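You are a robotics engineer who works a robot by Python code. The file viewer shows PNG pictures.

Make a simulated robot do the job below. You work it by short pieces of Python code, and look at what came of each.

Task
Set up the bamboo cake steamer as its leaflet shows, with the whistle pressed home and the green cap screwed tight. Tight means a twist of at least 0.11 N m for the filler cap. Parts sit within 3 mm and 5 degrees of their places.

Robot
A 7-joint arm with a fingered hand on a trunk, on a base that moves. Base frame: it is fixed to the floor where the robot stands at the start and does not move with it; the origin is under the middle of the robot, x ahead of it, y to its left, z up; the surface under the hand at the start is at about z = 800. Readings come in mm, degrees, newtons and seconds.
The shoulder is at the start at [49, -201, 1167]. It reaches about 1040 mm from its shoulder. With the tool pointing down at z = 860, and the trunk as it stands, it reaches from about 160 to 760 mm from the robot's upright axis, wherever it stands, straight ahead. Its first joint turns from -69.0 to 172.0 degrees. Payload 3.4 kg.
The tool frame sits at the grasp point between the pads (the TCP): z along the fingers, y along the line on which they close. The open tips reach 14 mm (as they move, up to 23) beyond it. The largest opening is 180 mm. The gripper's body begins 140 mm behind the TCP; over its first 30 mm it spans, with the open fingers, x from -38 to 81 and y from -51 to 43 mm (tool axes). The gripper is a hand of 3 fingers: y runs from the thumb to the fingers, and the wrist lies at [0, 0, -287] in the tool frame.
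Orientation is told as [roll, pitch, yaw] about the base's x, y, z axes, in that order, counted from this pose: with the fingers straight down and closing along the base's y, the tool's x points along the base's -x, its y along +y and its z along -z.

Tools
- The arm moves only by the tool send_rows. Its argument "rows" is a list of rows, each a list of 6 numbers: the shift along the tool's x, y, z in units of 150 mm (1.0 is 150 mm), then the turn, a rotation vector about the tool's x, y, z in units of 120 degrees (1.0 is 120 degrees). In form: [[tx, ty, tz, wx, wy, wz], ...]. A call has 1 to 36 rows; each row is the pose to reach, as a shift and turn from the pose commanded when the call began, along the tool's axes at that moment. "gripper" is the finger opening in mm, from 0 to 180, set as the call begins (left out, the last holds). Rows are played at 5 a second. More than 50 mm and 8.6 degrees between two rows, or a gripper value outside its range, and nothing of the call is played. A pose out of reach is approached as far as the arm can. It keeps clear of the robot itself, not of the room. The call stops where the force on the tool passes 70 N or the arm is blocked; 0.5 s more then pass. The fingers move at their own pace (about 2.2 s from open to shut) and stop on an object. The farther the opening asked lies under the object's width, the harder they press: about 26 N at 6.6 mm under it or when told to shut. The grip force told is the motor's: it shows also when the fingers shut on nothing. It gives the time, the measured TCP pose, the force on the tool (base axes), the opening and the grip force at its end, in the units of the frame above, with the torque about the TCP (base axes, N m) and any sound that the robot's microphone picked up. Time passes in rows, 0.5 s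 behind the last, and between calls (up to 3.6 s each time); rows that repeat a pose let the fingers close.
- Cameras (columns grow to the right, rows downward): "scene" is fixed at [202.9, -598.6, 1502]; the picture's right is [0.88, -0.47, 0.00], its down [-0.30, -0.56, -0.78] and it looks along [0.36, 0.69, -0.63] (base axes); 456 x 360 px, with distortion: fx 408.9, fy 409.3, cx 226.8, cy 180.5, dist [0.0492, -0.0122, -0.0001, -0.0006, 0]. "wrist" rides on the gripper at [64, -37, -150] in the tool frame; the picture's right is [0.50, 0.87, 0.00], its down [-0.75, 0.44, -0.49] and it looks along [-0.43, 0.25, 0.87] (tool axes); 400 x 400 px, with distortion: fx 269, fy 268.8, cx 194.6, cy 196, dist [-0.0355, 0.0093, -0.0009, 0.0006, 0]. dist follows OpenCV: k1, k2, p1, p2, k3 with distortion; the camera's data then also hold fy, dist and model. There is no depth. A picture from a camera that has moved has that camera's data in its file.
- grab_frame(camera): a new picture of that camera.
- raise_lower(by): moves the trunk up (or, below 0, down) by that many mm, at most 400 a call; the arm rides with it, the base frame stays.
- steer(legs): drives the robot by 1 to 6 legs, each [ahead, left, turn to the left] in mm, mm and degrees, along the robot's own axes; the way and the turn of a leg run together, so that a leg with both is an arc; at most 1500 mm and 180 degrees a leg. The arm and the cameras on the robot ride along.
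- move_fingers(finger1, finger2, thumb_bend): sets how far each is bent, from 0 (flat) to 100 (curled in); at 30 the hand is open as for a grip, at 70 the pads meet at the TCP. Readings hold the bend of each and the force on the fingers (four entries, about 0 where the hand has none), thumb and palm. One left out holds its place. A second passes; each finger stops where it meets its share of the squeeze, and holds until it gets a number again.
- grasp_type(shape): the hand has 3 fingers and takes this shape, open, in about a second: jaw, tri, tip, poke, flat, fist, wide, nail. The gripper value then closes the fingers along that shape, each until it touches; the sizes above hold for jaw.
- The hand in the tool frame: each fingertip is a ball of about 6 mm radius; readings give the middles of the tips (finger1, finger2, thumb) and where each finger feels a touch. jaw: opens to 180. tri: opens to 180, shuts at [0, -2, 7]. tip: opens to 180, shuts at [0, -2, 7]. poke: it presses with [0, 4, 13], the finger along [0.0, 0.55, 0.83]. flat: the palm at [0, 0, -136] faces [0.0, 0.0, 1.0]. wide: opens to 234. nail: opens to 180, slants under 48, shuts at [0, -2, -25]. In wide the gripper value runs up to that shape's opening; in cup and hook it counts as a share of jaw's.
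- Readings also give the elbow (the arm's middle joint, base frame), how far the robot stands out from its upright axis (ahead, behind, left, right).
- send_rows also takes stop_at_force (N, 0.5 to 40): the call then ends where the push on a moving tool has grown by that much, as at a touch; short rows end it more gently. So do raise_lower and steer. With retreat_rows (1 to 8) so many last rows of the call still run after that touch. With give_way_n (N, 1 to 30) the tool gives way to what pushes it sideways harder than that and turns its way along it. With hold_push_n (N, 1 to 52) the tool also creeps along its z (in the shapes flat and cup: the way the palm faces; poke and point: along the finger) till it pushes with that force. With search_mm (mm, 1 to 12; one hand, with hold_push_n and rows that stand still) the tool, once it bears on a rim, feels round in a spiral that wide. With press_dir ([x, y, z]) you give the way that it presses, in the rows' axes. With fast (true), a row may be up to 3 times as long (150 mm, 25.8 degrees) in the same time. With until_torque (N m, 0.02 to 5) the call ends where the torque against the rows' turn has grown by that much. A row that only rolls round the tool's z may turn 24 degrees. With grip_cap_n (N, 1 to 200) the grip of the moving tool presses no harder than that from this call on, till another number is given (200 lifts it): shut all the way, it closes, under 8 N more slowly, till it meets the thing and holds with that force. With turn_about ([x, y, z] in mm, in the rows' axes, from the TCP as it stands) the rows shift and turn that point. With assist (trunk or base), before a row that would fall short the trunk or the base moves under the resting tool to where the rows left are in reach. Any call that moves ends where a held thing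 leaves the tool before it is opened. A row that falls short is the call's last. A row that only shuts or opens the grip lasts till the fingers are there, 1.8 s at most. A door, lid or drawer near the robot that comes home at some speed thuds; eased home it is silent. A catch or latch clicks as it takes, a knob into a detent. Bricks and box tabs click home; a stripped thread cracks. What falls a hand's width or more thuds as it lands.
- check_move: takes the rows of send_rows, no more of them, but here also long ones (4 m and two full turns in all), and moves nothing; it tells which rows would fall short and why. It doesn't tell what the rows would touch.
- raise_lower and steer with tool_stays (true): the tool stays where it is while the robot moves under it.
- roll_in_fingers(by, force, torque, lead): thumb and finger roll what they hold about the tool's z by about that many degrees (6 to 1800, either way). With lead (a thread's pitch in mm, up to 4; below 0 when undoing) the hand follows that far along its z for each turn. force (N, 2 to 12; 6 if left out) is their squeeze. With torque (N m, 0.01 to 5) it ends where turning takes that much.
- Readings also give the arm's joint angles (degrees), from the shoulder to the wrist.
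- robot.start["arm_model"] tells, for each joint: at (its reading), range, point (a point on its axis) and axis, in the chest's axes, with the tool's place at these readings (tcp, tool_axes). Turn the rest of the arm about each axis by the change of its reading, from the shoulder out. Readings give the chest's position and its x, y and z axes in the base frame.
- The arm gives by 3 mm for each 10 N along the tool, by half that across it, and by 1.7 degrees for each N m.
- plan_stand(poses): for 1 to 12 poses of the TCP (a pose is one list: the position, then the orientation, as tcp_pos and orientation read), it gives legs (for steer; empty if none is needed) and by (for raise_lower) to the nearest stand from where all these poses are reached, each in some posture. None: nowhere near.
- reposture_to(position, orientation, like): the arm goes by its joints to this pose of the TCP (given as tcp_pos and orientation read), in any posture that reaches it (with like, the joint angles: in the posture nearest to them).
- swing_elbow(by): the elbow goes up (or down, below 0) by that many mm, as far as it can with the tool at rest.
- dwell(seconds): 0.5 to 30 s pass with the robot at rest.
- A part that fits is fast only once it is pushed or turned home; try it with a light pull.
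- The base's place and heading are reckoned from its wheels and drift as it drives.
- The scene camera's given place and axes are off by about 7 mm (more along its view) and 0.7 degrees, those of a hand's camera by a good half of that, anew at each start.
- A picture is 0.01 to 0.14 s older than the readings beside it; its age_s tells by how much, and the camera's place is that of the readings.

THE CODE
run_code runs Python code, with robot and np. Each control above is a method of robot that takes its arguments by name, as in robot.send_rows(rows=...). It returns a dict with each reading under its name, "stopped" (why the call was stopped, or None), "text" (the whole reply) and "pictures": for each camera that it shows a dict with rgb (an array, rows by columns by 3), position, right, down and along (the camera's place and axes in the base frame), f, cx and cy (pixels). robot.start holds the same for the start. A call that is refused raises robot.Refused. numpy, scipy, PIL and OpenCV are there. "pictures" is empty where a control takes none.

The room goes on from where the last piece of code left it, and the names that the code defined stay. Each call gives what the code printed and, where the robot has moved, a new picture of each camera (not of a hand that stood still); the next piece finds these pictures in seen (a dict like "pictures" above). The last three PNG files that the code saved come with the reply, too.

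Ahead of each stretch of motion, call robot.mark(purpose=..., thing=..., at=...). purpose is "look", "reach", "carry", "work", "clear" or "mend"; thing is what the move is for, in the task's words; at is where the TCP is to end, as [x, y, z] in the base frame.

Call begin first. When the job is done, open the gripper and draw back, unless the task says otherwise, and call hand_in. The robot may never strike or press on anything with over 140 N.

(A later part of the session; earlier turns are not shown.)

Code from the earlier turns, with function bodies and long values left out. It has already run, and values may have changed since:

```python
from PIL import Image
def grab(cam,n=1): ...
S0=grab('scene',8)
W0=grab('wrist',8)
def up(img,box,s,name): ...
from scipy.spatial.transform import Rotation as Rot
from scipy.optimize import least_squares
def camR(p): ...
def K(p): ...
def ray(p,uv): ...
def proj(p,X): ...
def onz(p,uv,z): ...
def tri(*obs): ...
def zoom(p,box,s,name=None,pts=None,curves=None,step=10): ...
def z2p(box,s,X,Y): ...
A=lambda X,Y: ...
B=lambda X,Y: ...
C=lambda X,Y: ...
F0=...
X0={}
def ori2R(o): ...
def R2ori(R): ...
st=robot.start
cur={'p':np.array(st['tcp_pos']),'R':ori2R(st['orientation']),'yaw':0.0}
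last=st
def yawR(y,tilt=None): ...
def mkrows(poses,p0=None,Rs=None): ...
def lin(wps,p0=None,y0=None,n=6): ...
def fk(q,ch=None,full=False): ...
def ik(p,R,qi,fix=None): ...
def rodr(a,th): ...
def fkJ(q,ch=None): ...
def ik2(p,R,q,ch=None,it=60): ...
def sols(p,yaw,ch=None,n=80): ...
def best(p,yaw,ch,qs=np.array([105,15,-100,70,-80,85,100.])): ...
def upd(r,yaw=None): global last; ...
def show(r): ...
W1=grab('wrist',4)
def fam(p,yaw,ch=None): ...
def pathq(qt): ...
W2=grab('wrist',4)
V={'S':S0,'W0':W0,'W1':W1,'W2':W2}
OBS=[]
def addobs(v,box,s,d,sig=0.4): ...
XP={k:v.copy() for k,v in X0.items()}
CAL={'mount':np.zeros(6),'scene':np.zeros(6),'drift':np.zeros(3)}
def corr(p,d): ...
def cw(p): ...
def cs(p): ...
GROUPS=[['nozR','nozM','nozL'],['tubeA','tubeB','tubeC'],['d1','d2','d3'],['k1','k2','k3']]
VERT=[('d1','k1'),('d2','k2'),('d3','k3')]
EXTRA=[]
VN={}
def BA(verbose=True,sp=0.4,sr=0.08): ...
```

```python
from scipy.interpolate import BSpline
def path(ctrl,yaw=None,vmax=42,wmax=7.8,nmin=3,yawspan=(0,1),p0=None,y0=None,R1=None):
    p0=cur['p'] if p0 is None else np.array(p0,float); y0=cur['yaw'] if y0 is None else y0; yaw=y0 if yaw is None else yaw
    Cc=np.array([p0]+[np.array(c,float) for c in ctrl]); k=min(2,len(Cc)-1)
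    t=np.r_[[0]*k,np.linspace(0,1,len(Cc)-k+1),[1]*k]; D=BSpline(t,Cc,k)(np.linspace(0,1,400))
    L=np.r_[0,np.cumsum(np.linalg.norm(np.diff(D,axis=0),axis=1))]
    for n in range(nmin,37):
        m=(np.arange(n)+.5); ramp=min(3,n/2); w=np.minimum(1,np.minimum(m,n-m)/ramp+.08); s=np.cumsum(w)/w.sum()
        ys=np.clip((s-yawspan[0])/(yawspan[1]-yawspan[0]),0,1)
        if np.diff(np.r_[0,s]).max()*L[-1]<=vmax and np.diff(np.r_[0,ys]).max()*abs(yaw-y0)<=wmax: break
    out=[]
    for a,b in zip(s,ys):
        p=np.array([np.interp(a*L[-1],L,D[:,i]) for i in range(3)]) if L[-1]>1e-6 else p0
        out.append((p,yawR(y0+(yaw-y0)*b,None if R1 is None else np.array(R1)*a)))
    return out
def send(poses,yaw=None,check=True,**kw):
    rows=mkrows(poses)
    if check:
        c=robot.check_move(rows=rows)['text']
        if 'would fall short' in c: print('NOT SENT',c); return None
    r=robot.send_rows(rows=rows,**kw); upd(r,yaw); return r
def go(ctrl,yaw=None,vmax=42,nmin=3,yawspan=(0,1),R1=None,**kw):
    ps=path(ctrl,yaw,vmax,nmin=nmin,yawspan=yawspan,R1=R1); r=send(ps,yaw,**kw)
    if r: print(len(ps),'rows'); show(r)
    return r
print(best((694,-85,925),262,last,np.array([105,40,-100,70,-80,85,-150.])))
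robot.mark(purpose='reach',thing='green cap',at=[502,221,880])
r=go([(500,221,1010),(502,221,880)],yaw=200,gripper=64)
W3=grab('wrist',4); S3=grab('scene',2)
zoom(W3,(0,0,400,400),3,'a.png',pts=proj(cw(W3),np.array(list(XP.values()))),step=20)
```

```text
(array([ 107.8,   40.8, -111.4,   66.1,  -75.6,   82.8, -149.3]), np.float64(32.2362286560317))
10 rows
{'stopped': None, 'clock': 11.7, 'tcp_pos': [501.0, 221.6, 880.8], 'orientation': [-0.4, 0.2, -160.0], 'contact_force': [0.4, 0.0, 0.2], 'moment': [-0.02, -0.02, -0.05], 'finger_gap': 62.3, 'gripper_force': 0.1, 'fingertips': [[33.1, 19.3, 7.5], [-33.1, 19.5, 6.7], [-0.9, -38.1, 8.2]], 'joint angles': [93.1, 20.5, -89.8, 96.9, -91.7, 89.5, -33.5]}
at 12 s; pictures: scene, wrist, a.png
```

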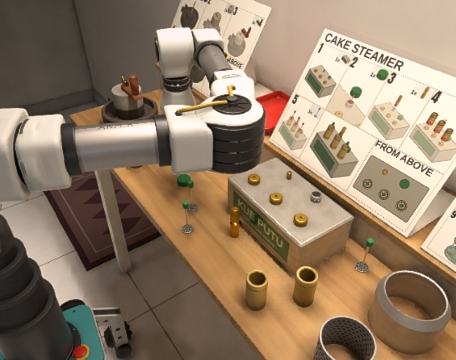

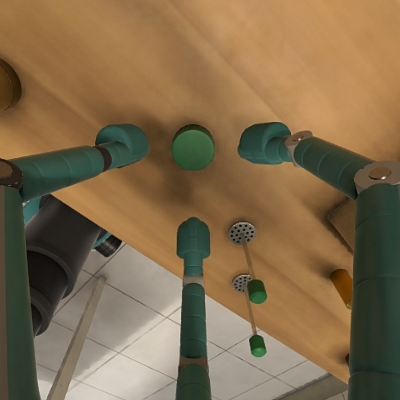

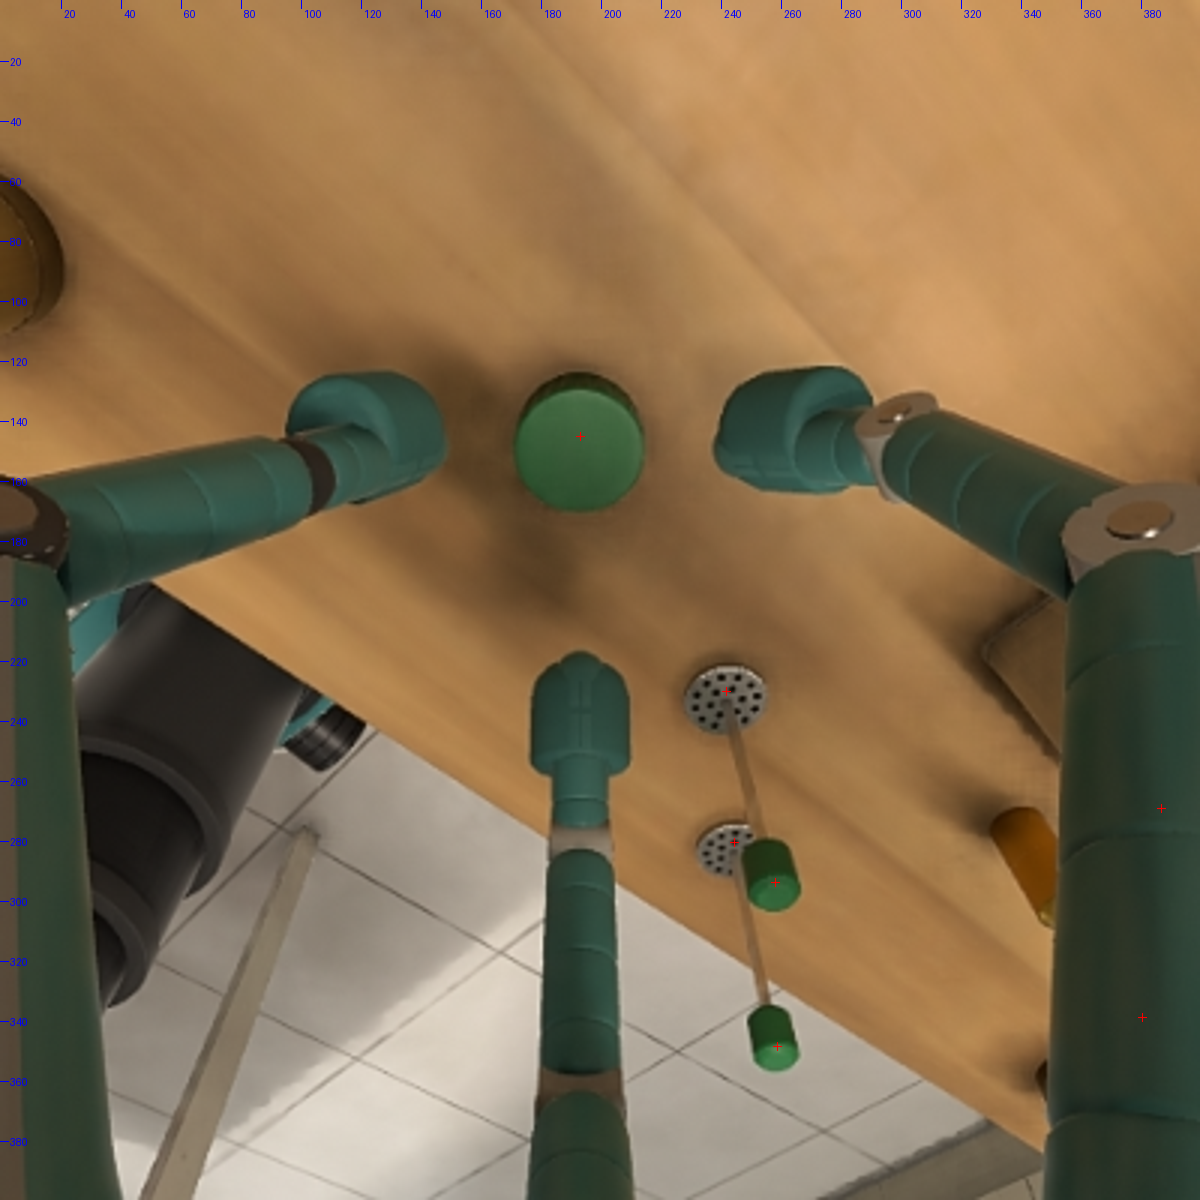

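```python
W3b=grab('wrist',4)
print(W3['position'],W3b['position'],np.abs(W3['rgb'].astype(float)-W3b['rgb']).mean())
g=robot.grab_frame(camera='wrist'); print(g.keys())
for Wx,pp,oo in [(W0,st['tcp_pos'],st['orientation']),(W1,[428.0,-22.9,1141.8],[.2,.1,.2]),(W2,[470.3,60.1,1080.0],[.1,0,150]),(W3,last['tcp_pos'],last['orientation']),(W3b,last['tcp_pos'],last['orientation'])]:
    Rt=ori2R(oo); print((Rt.T@(Wx['position']-np.array(pp))).round(2).tolist(),(camR(Wx)@Rt).round(4).tolist())
zoom(W3b,(160,110,230,180),12,'a.png'); zoom(W3b,(215,210,285,365),7,'b.png')
```

```text
[ 548.6  277.  1030.5] [ 548.6  277.  1030.5] 2.7924520833333335
dict_keys(['stopped', 'text', 'taken', 'pictures'])
[64.16, -37.9, -150.19] [[0.4991, 0.8665, 0.0004], [-0.7536, 0.4344, -0.4933], [-0.4276, 0.2459, 0.8699]]
[64.69, -37.25, -150.52] [[0.4983, 0.867, 0.0029], [-0.7539, 0.435, -0.4923], [-0.4281, 0.2432, 0.8704]]
[63.64, -37.52, -150.77] [[0.5003, 0.8659, 0.0004], [-0.7548, 0.4363, -0.4898], [-0.4243, 0.2447, 0.8718]]
[64.2, -36.82, -149.22] [[0.4993, 0.8664, 0.0011], [-0.7532, 0.4347, -0.4938], [-0.4283, 0.2457, 0.8696]]
[64.2, -36.82, -149.22] [[0.4993, 0.8664, 0.0011], [-0.7532, 0.4347, -0.4938], [-0.4283, 0.2457, 0.8696]]
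at 12 s; pictures: a.png, b.png
```

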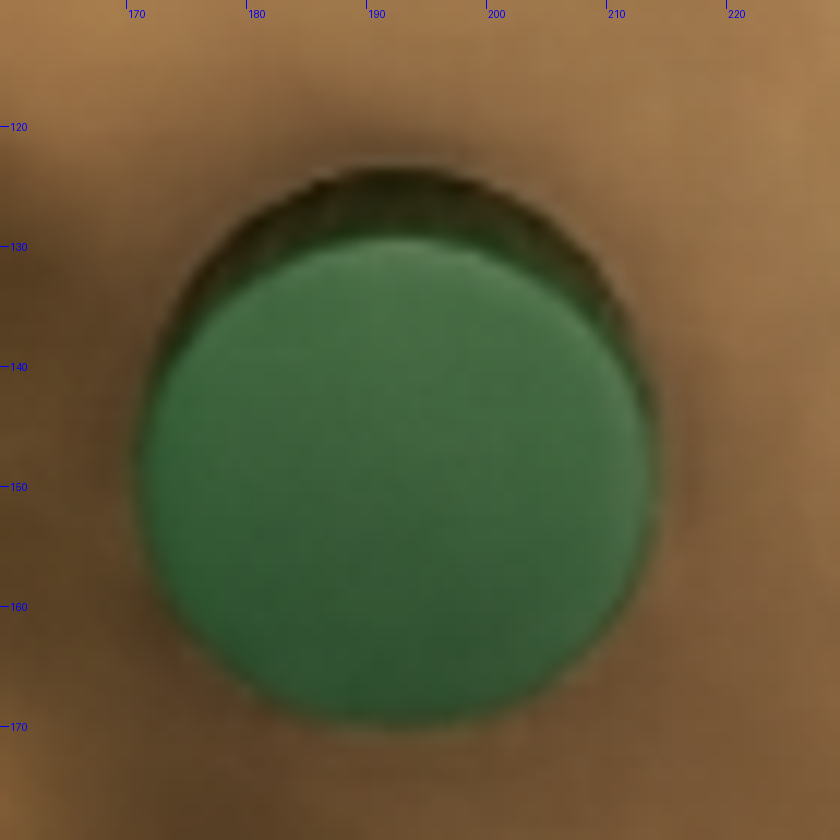

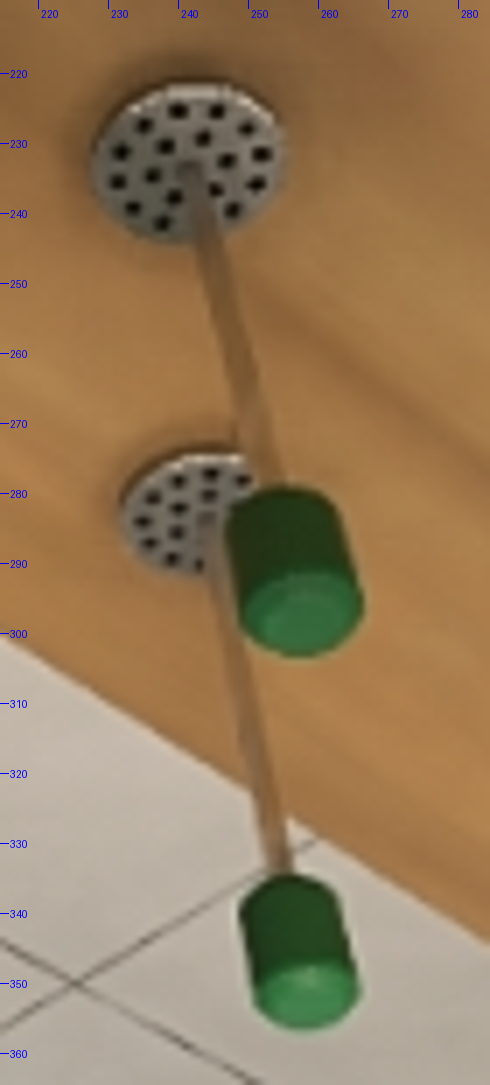

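```python
MT=np.array([64.2,-37.2,-150.1]); MR=np.array([[.4995,.8663,0.0005],[-.7539,.435,-.4925],[-.4271,.2455,.8703]]); u_,s_,vt_=np.linalg.svd(MR); MR=u_@vt_
def fuse(Wx,pp=None,oo=None):
    pp=last['tcp_pos'] if pp is None else pp; oo=last['orientation'] if oo is None else oo
    Rt=ori2R(oo); Rc=MR.T@camR(Wx); Rc=Rc.T   # tool R from camera
    pc=np.array(Wx['position'])-Rc@MT
    Rm=Rot.from_matrix([Rt,Rc]).mean().as_matrix(); pm=(np.array(pp)+pc)/2
    q=dict(Wx); q['position']=pm+Rm@MT; q['right'],q['down'],q['along']=MR@Rm.T; q['tp']=pm; q['tR']=Rm; q['dd']=pc-np.array(pp); return q
V['W0']=fuse(W0,st['tcp_pos'],st['orientation']); V['W1']=fuse(W1,[428.0,-22.9,1141.8],[.2,.1,.2]); V['W2']=fuse(W2,[470.3,60.1,1080.0],[.1,0,150]); V['W3']=fuse(W3b)
print([V[k]['dd'] for k in V if k[0]=='W'], V['W3']['tp'],R2ori(V['W3']['tR']))
addobs('W3',(160,110),12,{'cap':(398,483)})
addobs('W3',(215,210),7,{'d3':(190,165),'k3':(304,619),'d2':(207,517),'k2':(307,1000)},.5)
CAMS=BA(sp=.5,sr=.1)
def circ(c,r,n=60): 
    a=np.linspace(0,2*np.pi,n); return np.array(c)+np.c_[r*np.cos(a),r*np.sin(a),0*a]
c=CAMS['W3']; X=XP['cap']
zoom(c,(160,110,230,180),12,'a.png',curves=[proj(c,circ(X,17.5)),proj(c,circ(X-[0,0,14],17.5))])
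```

```text
[array([ 0.2, -0.6,  0.2]), array([-0.3, -0.5,  0.4]), array([0.1, 0.5, 0.4]), array([-0.1, -0.5, -0.8])] [501.  221.4 880.4] [  -0.4    0.2 -160. ]
cost 7.4 n 86 {'mount': [1.21, 0.37, 0.3, 0.04, -0.39, -0.02], 'scene': [-2.55, -4.15, 4.5, -0.12, 0.14, 0.39], 'drift': [0.23, 1.2, 0.1]} sd [1.05, 1.74, 2.48, 0.15, 0.16, 0.2]
cap [500.3 219.4 818.2] [0.8 0.8 3.4]
d1 [ 725.  -223.3  807.1] [1.8 1.7 3.3]
d2 [438.8  52.9 807.1] [0.6 0.7 3.3]
d3 [478.4 114.9 807.1] [0.6 0.7 3.3]
k1 [ 725.  -223.3  889.4] [1.8 1.6 3.1]
k2 [438.8  52.9 889.5] [0.6 0.6 3.1]
k3 [478.4 114.8 889.4] [0.6 0.6 3.1]
neck [691.6 -84.  918.6] [1.7 1.4 3.4]
nozL [603.8  32.5 917.5] [1.1 1.  3.2]
nozM [612.3 -47.  917.5] [1.1 1.  3.2]
nozR [ 620.7 -126.5  917.5] [1.3 1.2 3.2]
spig [681.7   5.6 920.1] [2.2 1.5 3.8]
tubeA [ 479.4 -191.3  877.5] [1.3 1.1 3.2]
tubeB [ 567.6 -227.8  877.5] [1.6 1.4 3.2]
tubeC [412.9 359.6 877.5] [1.4 2.1 3.2]
whis [529.4 -12.5 886.6] [0.8 0.8 3.2]
S [0.0] {}
W0 [0.01, -0.01, 0.04, 0.01, -0.05, -0.02] {}
W1 [-0.06, 0.04, -0.17, -0.02, 0.03, 0.03] {}
W2 [-0.03, 0.09, 0.09, 0.04, 0.01, -0.01] {}
W3 [0.11, -0.11, 0.04, -0.03, -0.02, -0.0] {}
at 12 s; pictures: a.png
```

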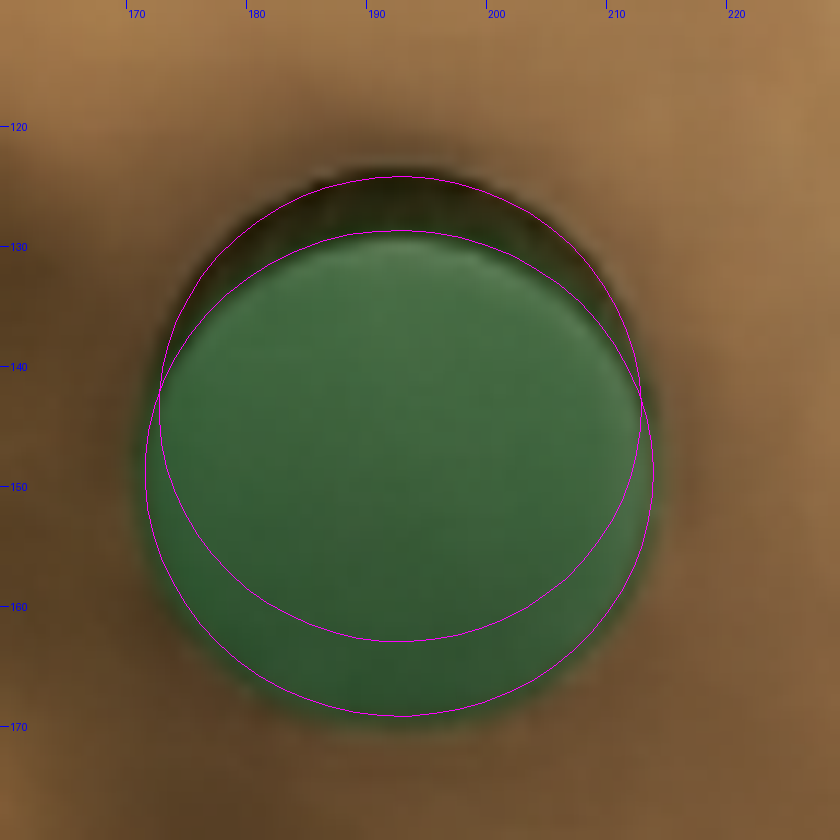

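```python
def toolcam():
    q=dict(W0); q['position']=MT; q['right'],q['down'],q['along']=MR; return corr(q,CAL['mount'])
def ballc(c,X,r=6):
    d=np.array(X)-c['position']; d/=np.linalg.norm(d); a=np.cross(d,[0,0,1.]); a/=np.linalg.norm(a); b=np.cross(d,a); t=np.linspace(0,2*np.pi,40)
    return proj(c,np.array(X)+r*(np.outer(np.cos(t),a)+np.outer(np.sin(t),b)))
tc=toolcam()
def gam(img,g=.6): return (255*(img/255.)**g).astype(np.uint8)
ims=[]
for Wx,tp in [(W2,st['fingertips']),(W3b,last['fingertips'])]:
    for X in tp:
        u,v=proj(tc,X)[0]; ims.append(zoom(gam(Wx['rgb']),(int(u)-25,int(v)-25,int(u)+25,int(v)+25),8,curves=[ballc(tc,X)]))
M=Image.new('RGB',(1200,800))
for i,im in enumerate(ims): M.paste(im,(400*(i%3),400*(i//3)))
M.save('a.png')
```

```text
at 12 s; pictures: a.png
```

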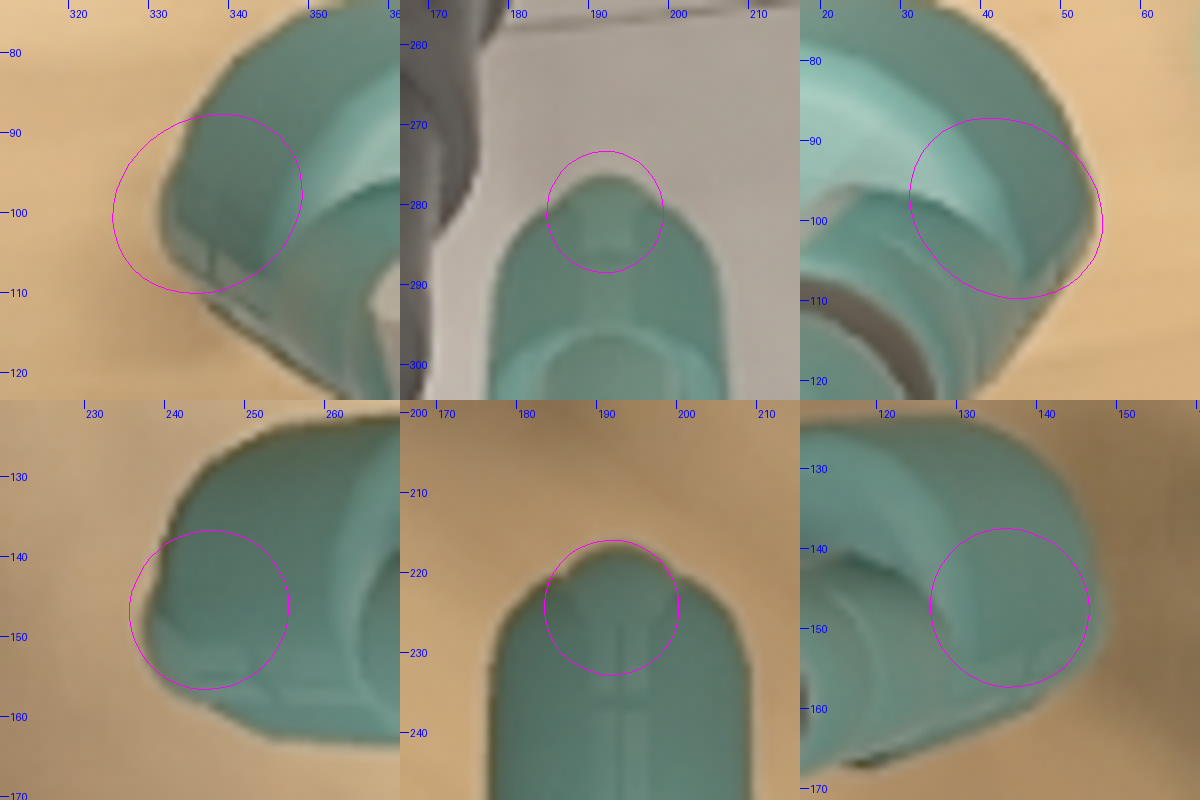

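```python
robot.mark(purpose='reach',thing='green cap',at=[501,220,818])
p0=cur['p'].copy(); ps=[]
for i,z in enumerate(np.linspace(p0[2],810,15)[1:]):
    s=min(1,(i+1)/9); ps.append((np.r_[p0[:2]+(np.array([500.8,220.3])-p0[:2])*s,z],yawR(200+15*s)))
ps.append((ps[-1][0]+[0,0,2],ps[-1][1]))
r=send(ps,215,stop_at_force=2.5,retreat_rows=1,gripper=56); print(r['text'])
W4=fuse(grab('wrist',4)); print(W4['tp'])
zoom(W4,(110,110,280,280),6,'a.png')
```

```text
clock: 15.3
tcp_pos: [501.6, 219.7, 814.5]
orientation: [0.0, -0.3, -144.9]
contact_force: [-0.9, 0.5, 1.0]
moment: [0.0, -0.04, 0.01]
finger_gap: 56.1
gripper_force: 0.1
shape: jaw
bend: [58.0, 57.0, 58.0]
finger forces: [0.7, 0.0, 0.1, 0.0, 0.0, 0.0]
fingertips: [[30.5, 16.9, 6.8], [-30.3, 17.3, 7.2], [-0.2, -33.8, 7.5]]
touch: [[29.7, 17.3, 14.9], -, -]
joint angles: [88.3, 20.1, -93.6, 95.4, -96.6, 85.2, -49.2]
elbow: [447.1, -128.0, 1139.5]
joints allow a turn about the tool's z of: [220.0, -120.0]
trunk travel left (down, up): [-290.0, 252.0]
robot x, y, heading: [32.5, 173.3, 0.1]
stands out: [581.0, 275.0, 265.0, 371.0]
chest position: [59.2, 170.1, 1183.7]
chest axes: [[0.9964, 0.0026, -0.0843], [-0.0024, 1.0, 0.0025], [0.0843, -0.0023, 0.9964]]
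stopped in row 15: the force on the tool changed by as much as was asked; the commanded pose now lies on the row's line, as far along as the tool got
[501.8 219.1 814.4]
at 15 s; pictures: scene, wrist, a.png
```

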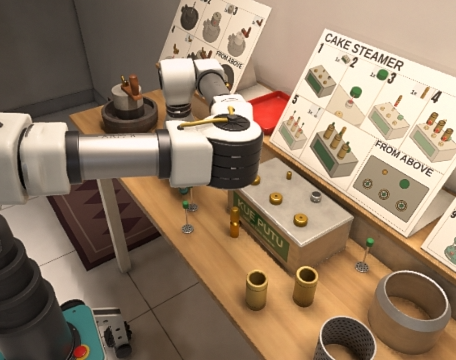

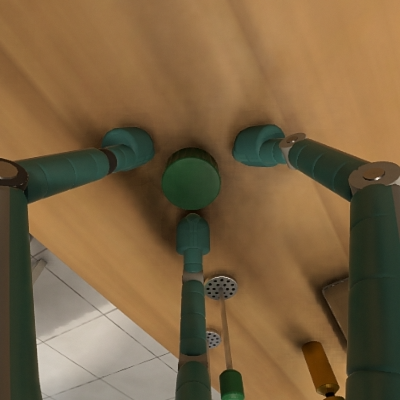

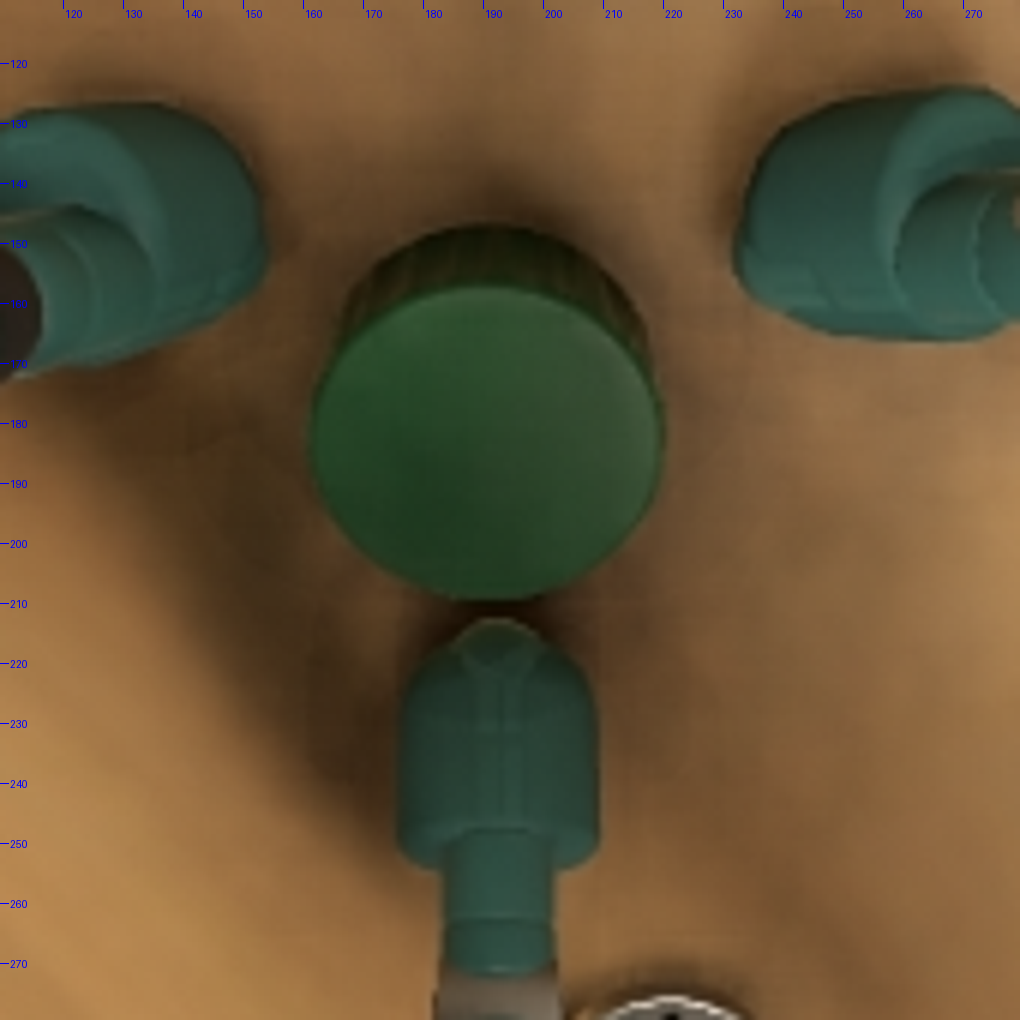

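```python
V['W4']=W4
addobs('W4',(110,110),6,{'cap':(488,438)})
EXTRA[:]=[('d3',2,802.0,0.7)]
CAMS=BA(sp=.5,sr=.1)
c=CAMS['W4']; X=XP['cap']
print('cap in tool',W4['tR'].T@(X-W4['tp']))
zoom(c,(150,135,235,220),10,'a.png',curves=[proj(c,circ(X,18)),proj(c,circ(np.r_[X[:2],800],18))])
```

```text
cost 9.3 n 89 {'mount': [0.99, -1.81, 3.24, 0.02, -0.38, -0.08], 'scene': [-2.7, -1.77, 5.05, -0.05, 0.11, 0.31], 'drift': [0.24, 0.97, 0.09]} sd [1.03, 1.06, 1.39, 0.14, 0.16, 0.19]
cap [500.9 219.6 813.3] [0.8 0.7 1.1]
d1 [ 725.4 -224.4  802.2] [1.7 1.6 0.7]
d2 [438.9  52.7 802.2] [0.6 0.7 0.7]
d3 [478.7 114.9 802.2] [0.6 0.7 0.7]
k1 [ 725.4 -224.4  884.9] [1.7 1.6 0.9]
k2 [438.9  52.8 884.9] [0.6 0.6 0.9]
k3 [478.7 114.8 884.9] [0.6 0.6 0.9]
neck [692.2 -84.8 914.1] [1.7 1.3 1.6]
nozL [604.3  32.1 913. ] [1.1 1.  1.3]
nozM [612.6 -47.6 913. ] [1.1 1.  1.3]
nozR [ 621.  -127.3  913. ] [1.3 1.1 1.3]
spig [682.4   5.1 915.5] [2.2 1.4 2.3]
tubeA [ 479.3 -192.   873. ] [1.3 1.  1.4]
tubeB [ 567.6 -228.7  873. ] [1.6 1.3 1.4]
tubeC [413.3 360.1 873. ] [1.4 2.1 1.4]
whis [529.7 -12.9 881.9] [0.8 0.8 1.2]
S [0.0] {}
W0 [0.01, 0.0, 0.02, 0.01, -0.05, -0.02] {}
W1 [-0.08, 0.11, -0.15, 0.0, 0.04, 0.03] {}
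W2 [0.08, 0.15, 0.11, 0.05, -0.02, -0.02] {}
W3 [0.36, -0.36, 0.09, -0.07, -0.05, -0.0] {}
W4 [-0.35, 0.03, -0.0, 0.0, 0.04, 0.0] {}
cap in tool [-0.4 -0.9  1.1]
at 15 s; pictures: a.png
```

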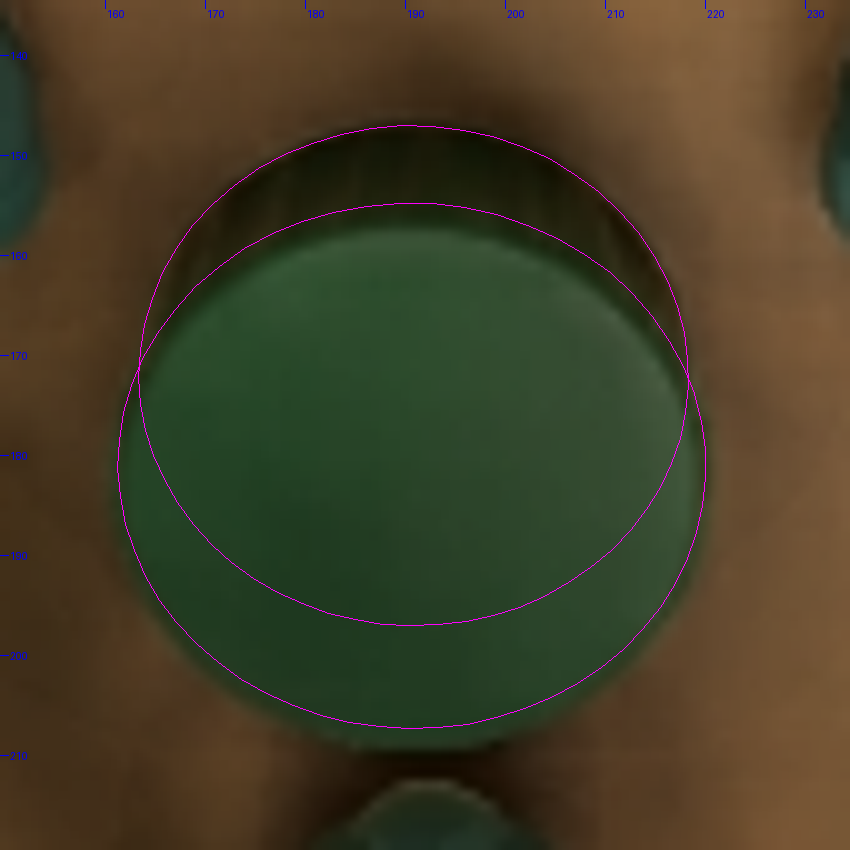

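```python
robot.mark(purpose='reach',thing='green cap',at=[501,220,816])
r=send([(np.array([501.2,219.7,815.8]),yawR(215))]*4,215,gripper=24); print(r['text'])
W5=fuse(grab('wrist',4)); print(W5['tp'])
zoom(W5,(130,120,255,255),8,'a.png')
```

```text
clock: 17.3
tcp_pos: [502.6, 219.4, 816.2]
orientation: [0.5, -0.1, -144.9]
contact_force: [0.2, 0.4, 0.4]
mean force: [-0.05, -0.19, 0.16]
moment: [0.0, 0.01, -0.03]
finger_gap: 35.5
gripper_force: 25.7
shape: jaw
bend: [64.0, 64.0, 62.0]
finger forces: [23.0, 23.4, 0.0, 0.1, 25.9, 0.0]
fingertips: [[17.9, 11.2, 5.8], [-18.5, 10.8, 6.3], [0.1, -19.8, 5.0]]
touch: [[15.2, 8.6, 5.6], [-15.4, 8.5, 6.0], [-0.2, -16.4, 5.4]]
joint angles: [88.5, 20.0, -93.6, 95.7, -96.8, 85.3, -48.8]
elbow: [445.5, -129.2, 1140.9]
joints allow a turn about the tool's z of: [220.0, -120.0]
trunk travel left (down, up): [-290.0, 252.0]
robot x, y, heading: [32.6, 173.3, 0.1]
stands out: [579.0, 275.0, 265.0, 370.0]
chest position: [59.4, 170.1, 1183.7]
chest axes: [[0.9964, 0.0025, -0.0845], [-0.0023, 1.0, 0.0025], [0.0845, -0.0023, 0.9964]]
[501.5 219.3 816.1]
at 17 s; pictures: scene, wrist, a.png
```

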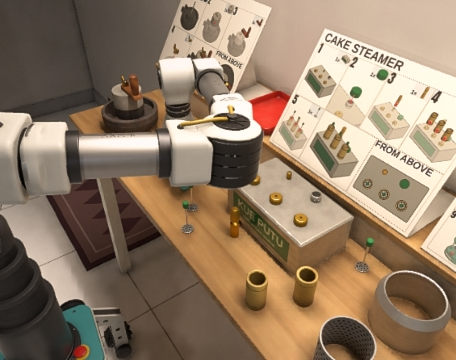

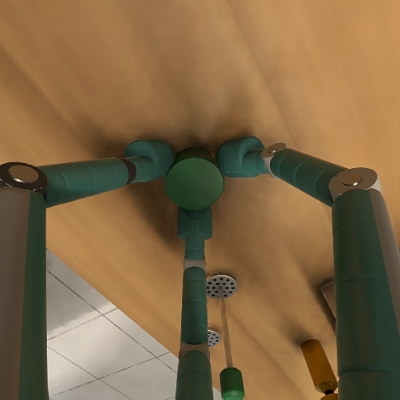

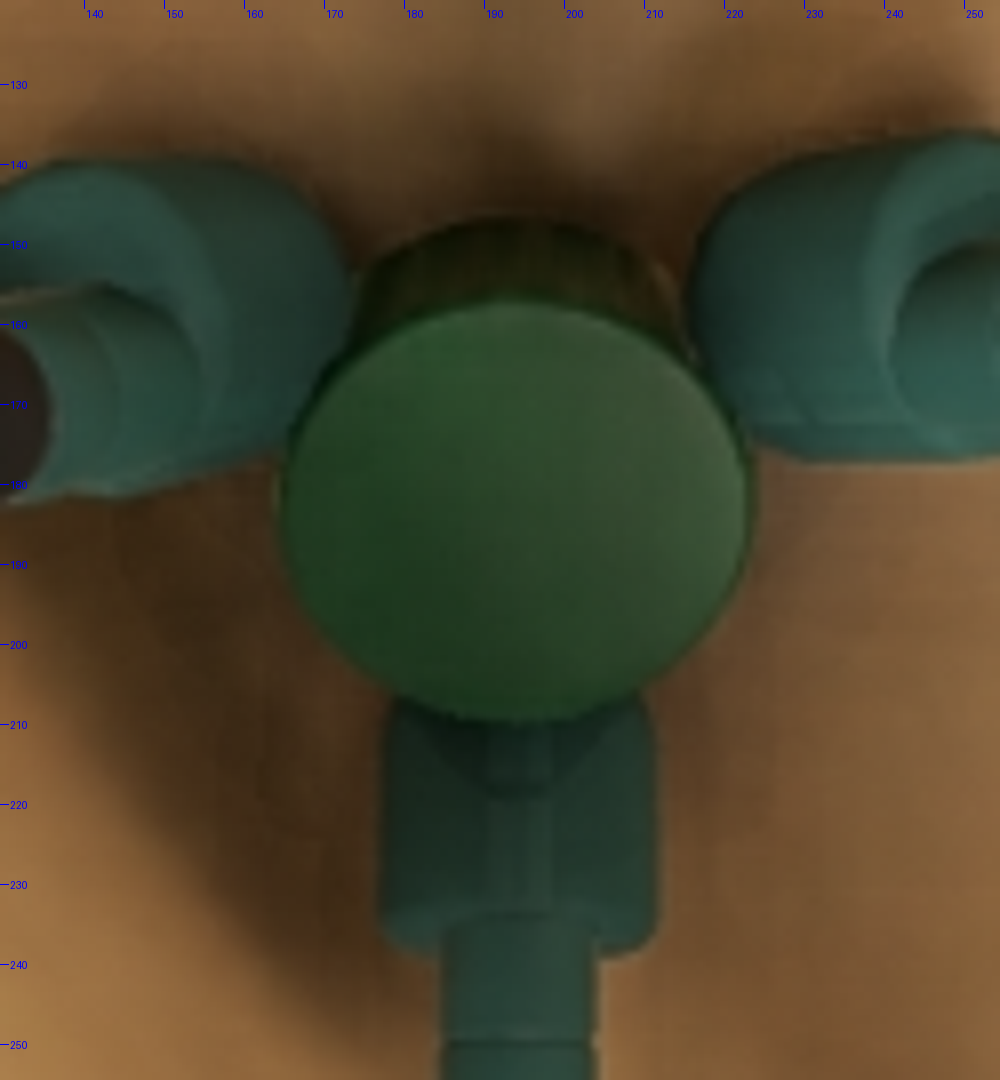

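```python
cur['p']=np.array([501.5,219.4,816.0]); cur['R']=yawR(215)
robot.mark(purpose='carry',thing='green cap',at=[692,-85,1008])
r=go([(501.5,219.4,985),(640,0,1030),(692,-85,1008)],yaw=275); print(r['text'])
W6=fuse(grab('wrist',4)); print(W6['tp'],R2ori(W6['tR']))
zoom(W6,(0,0,400,400),3,'a.png',pts=proj(cw(W6),np.array(list(XP.values()))),step=20)
zoom(W6,(150,100,240,220),9,'b.png')
```

```text
15 rows
{'stopped': None, 'clock': 21.3, 'tcp_pos': [689.1, -85.2, 1008.8], 'orientation': [0.0, -0.3, -85.2], 'contact_force': [-0.9, 0.3, 0.9], 'moment': [0.01, 0.01, 0.0], 'finger_gap': 33.8, 'gripper_force': 25.6, 'fingertips': [[15.5, 8.3, 6.1], [-17.0, 7.1, 5.8], [-0.1, -20.3, 6.1]], 'joint angles': [102.3, 41.1, -84.4, 65.6, -89.9, 102.0, -160.0]}
clock: 21.3
tcp_pos: [689.1, -85.2, 1008.8]
orientation: [0.0, -0.3, -85.2]
contact_force: [-0.9, 0.3, 0.9]
moment: [0.01, 0.01, 0.0]
finger_gap: 33.8
gripper_force: 25.6
shape: jaw
bend: [65.0, 65.0, 62.0]
finger forces: [23.7, 21.8, 0.0, 0.0, 25.4, 0.1]
fingertips: [[15.5, 8.3, 6.1], [-17.0, 7.1, 5.8], [-0.1, -20.3, 6.1]]
touch: [[14.0, 6.7, 5.8], [-15.4, 4.4, 6.4], [-0.1, -20.6, 6.1]]
joint angles: [102.3, 41.1, -84.4, 65.6, -89.9, 102.0, -160.0]
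elbow: [382.3, -255.4, 1225.1]
joints allow a turn about the tool's z of: [330.0, -10.0]
trunk travel left (down, up): [-290.0, 252.0]
robot x, y, heading: [32.6, 173.3, 0.1]
stands out: [735.0, 275.0, 264.0, 507.0]
chest position: [60.0, 167.5, 1183.9]
chest axes: [[0.9964, 0.0027, -0.0853], [-0.0023, 1.0, 0.0046], [0.0853, -0.0043, 0.9963]]
[ 689.4  -85.1 1007.9] [  0.1  -0.3 -85.1]
at 21 s; pictures: scene, wrist, a.png, b.png
```

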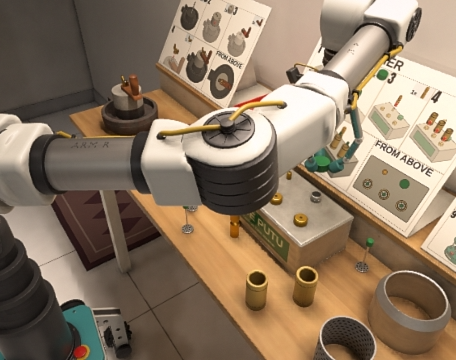

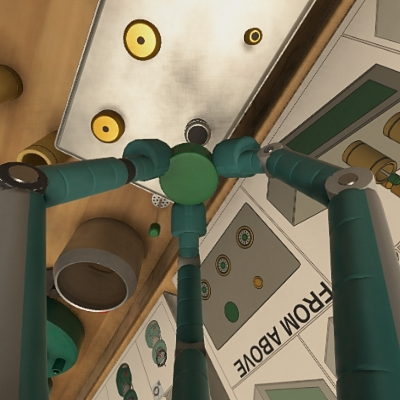

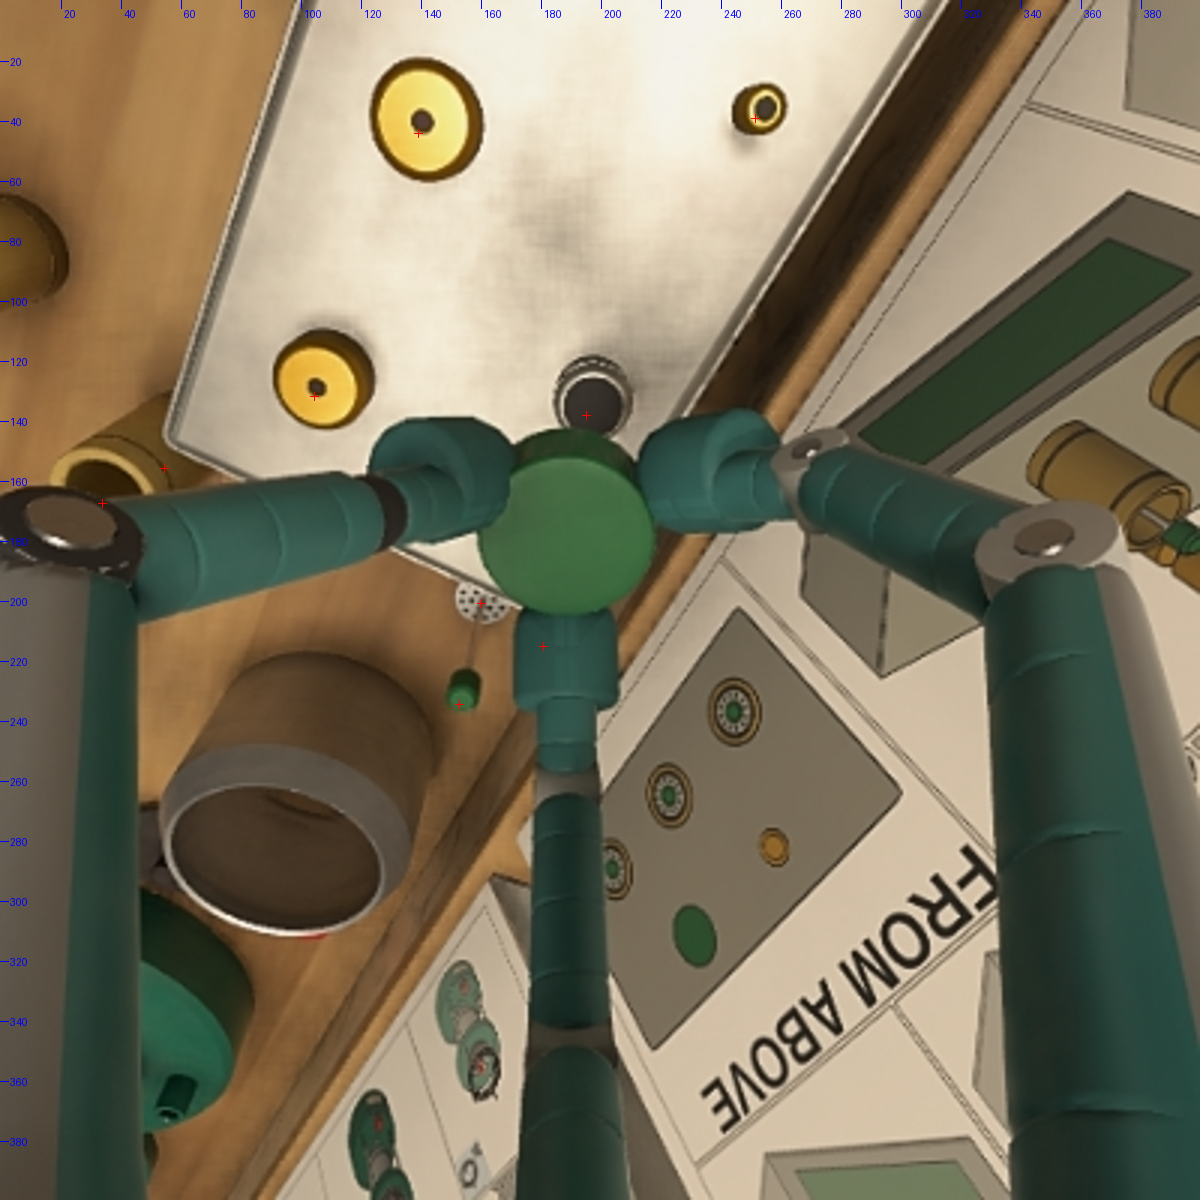

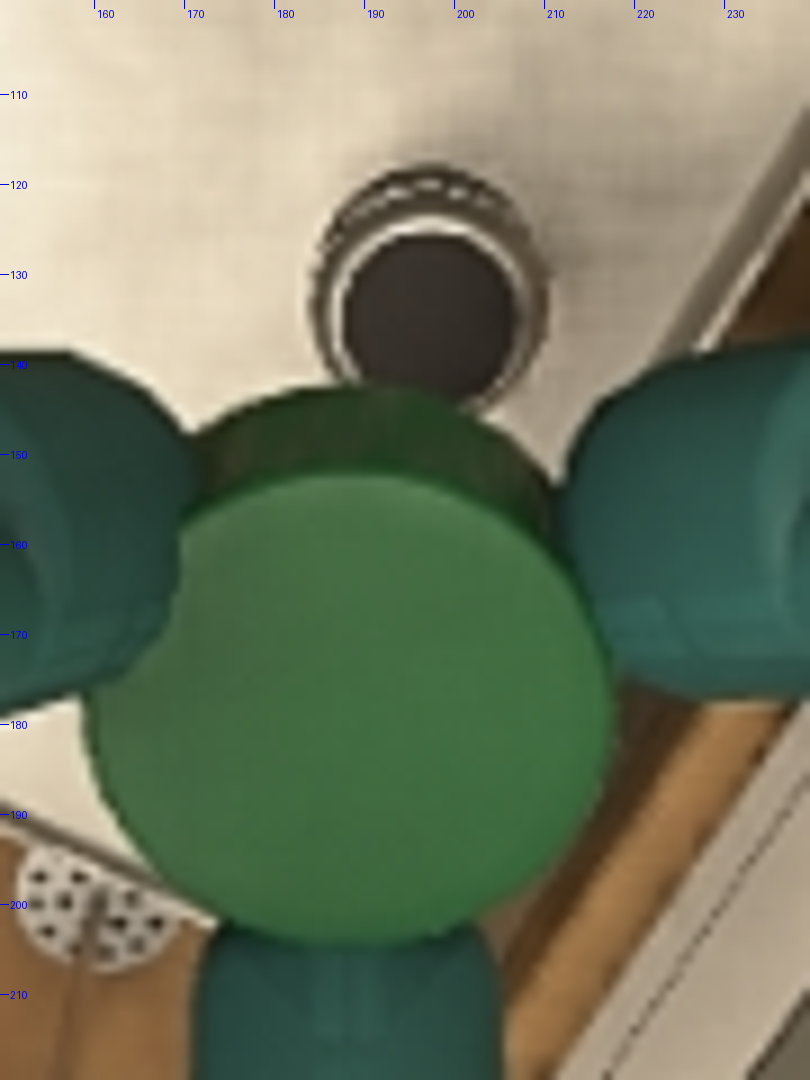

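```python
from scipy.ndimage import map_coordinates, gaussian_filter
def samp(img,uv):
    return np.stack([map_coordinates(img[...,k],[uv[...,1],uv[...,0]],order=1,mode='nearest') for k in range(3)],-1)
def circ3(c,r,ang,n=(0,0,1),ref=None):
    n=np.array(n,float); n/=np.linalg.norm(n); e1=np.array([1.,0,0]) if ref is None else np.array(ref,float); e1=e1-n*(e1@n); e1/=np.linalg.norm(e1); e2=np.cross(n,e1)
    a=np.radians(ang); return np.array(c)+r*(np.outer(np.cos(a),e1)+np.outer(np.sin(a),e2))
def edgepts(img,uv,nrm,w=2.5):
    t=np.arange(-w,w+.01,.1); im=gaussian_filter(img.astype(float),(.6,.6,0))
    P=uv[:,None,:]+t[None,:,None]*nrm[:,None,:]
    G=np.linalg.norm(samp(im,P+.5*nrm[:,None,:])-samp(im,P-.5*nrm[:,None,:]),axis=-1)
    out=[];ok=[]
    for g,p in zip(G,P):
        i=g.argmax(); lo=max(0,i-8);hi=min(len(t),i+9); ww=np.maximum(g[lo:hi]-.7*g[i],0); out.append((p[lo:hi]*ww[:,None]).sum(0)/ww.sum()); ok.append(2<i<len(t)-3 and g[i]>4)
    return np.array(out),np.array(ok)
def fitcurves(cam,model,x0,w=2.5,it=4,prior=None,img=None):
    """model(x,da)-> list of 3D point arrays; da = small angle offset for tangents"""
    x=np.array(x0,float); img=cam['rgb'] if img is None else img
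    for k in range(it):
        uv=proj(cam,np.vstack(model(x,0))); tg=proj(cam,np.vstack(model(x,.5)))-uv; tg/=np.linalg.norm(tg,axis=1)[:,None]; nr=np.c_[tg[:,1],-tg[:,0]]
        E,ok=edgepts(img,uv,nr,w if k<2 else min(w,1.5))
        def f(x):
            r=(((proj(cam,np.vstack(model(x,0)))-E)*nr).sum(1))[ok]/.3
            return r if prior is None else np.r_[r,prior(x)]
        s=least_squares(f,x,loss='soft_l1'); x=s.x
    return x,float(np.sqrt(np.mean(s.fun[:ok.sum()]**2))*.3),E[ok]
def imgang(cam,c,r,rngs,n=(0,0,1),step=5):
    """circle angles whose image direction from the centre (deg, 0=right, 90=down) lies in rngs"""
    a=np.arange(0,360,step); d=proj(cam,circ3(c,r,a,n))-proj(cam,c); th=np.degrees(np.arctan2(d[:,1],d[:,0]))
    m=np.zeros(len(a),bool)
    for lo,hi in rngs: m|=((th-lo)%360)<=((hi-lo)%360 or 360)
    return a[m]
tc=toolcam()
def capfit(Wx,x0,rtop,rbot,free_r=False):
    c=np.array(x0[:3]); a1=imgang(tc,c,18,rtop); a2=imgang(tc,c+[0,0,15],18,rbot)
    def m(x,da):
        n=np.array([x[3],x[4],1.]); n/=np.linalg.norm(n); return [circ3(x[:3],x[5],a1+da,n),circ3(x[:3]+n*x[6],x[5],a2+da,n)]
    return m
m=capfit(W5,[0,1,0],[(-20,60),(120,200)],[(-135,-45)])
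x,e,E=fitcurves(tc,m,[0,1,1,0,0,18,15],img=gam(W5['rgb']),prior=lambda x:[(x[2]+x[6]-16.1)/.1,x[3]/.002,x[4]/.002]); print(x.round(2).tolist(),e); CAPR,CAPH=x[5],x[6]
i1=zoom(gam(W5['rgb']),(150,130,235,220),7,curves=[proj(tc,c) for c in capfit(W5,[0,1,0],[(0,360)],[(0,360)])(x,0)])
m=capfit(W6,[1,-3.6,1],[(-5,60),(120,180),(-135,-45)],[(-125,-50)])
m=capfit(W6,[1,-3.6,1],[(-5,60),(120,180)],[(-125,-50)])
x,e,E=fitcurves(tc,m,[1,-3.6,1,0,0,CAPR,CAPH],img=gam(W6['rgb']),prior=lambda x:[(x[5]-CAPR)/.02,(x[6]-CAPH)/.02]); print(x.round(3).tolist(),e); capT=x
i2=zoom(gam(W6['rgb']),(150,130,235,220),7,curves=[proj(tc,c) for c in capfit(W5,[0,1,0],[(0,360)],[(0,360)])(x,0)])
M=Image.new('RGB',(1190,630)); M.paste(i1,(0,0)); M.paste(i2,(595,0)); M.save('a.png')
zoom(seen['wrist'],(150,100,240,220),7,'b.png'); zoom(W6,(80,15,275,150),6,'c.png')
print(seen['wrist']['position'],W6['position'])
```

```text
[0.98, 0.87, -3.15, 0.0, 0.0, 17.46, 19.25] 0.34053539906728136
[2.843, -3.825, -3.402, -0.049, 0.036, 17.465, 19.253] 0.45451013563299236
[ 646.8  -23.6 1156.7] [ 646.7  -23.6 1157.6]
at 21 s; pictures: a.png, b.png, c.png
```

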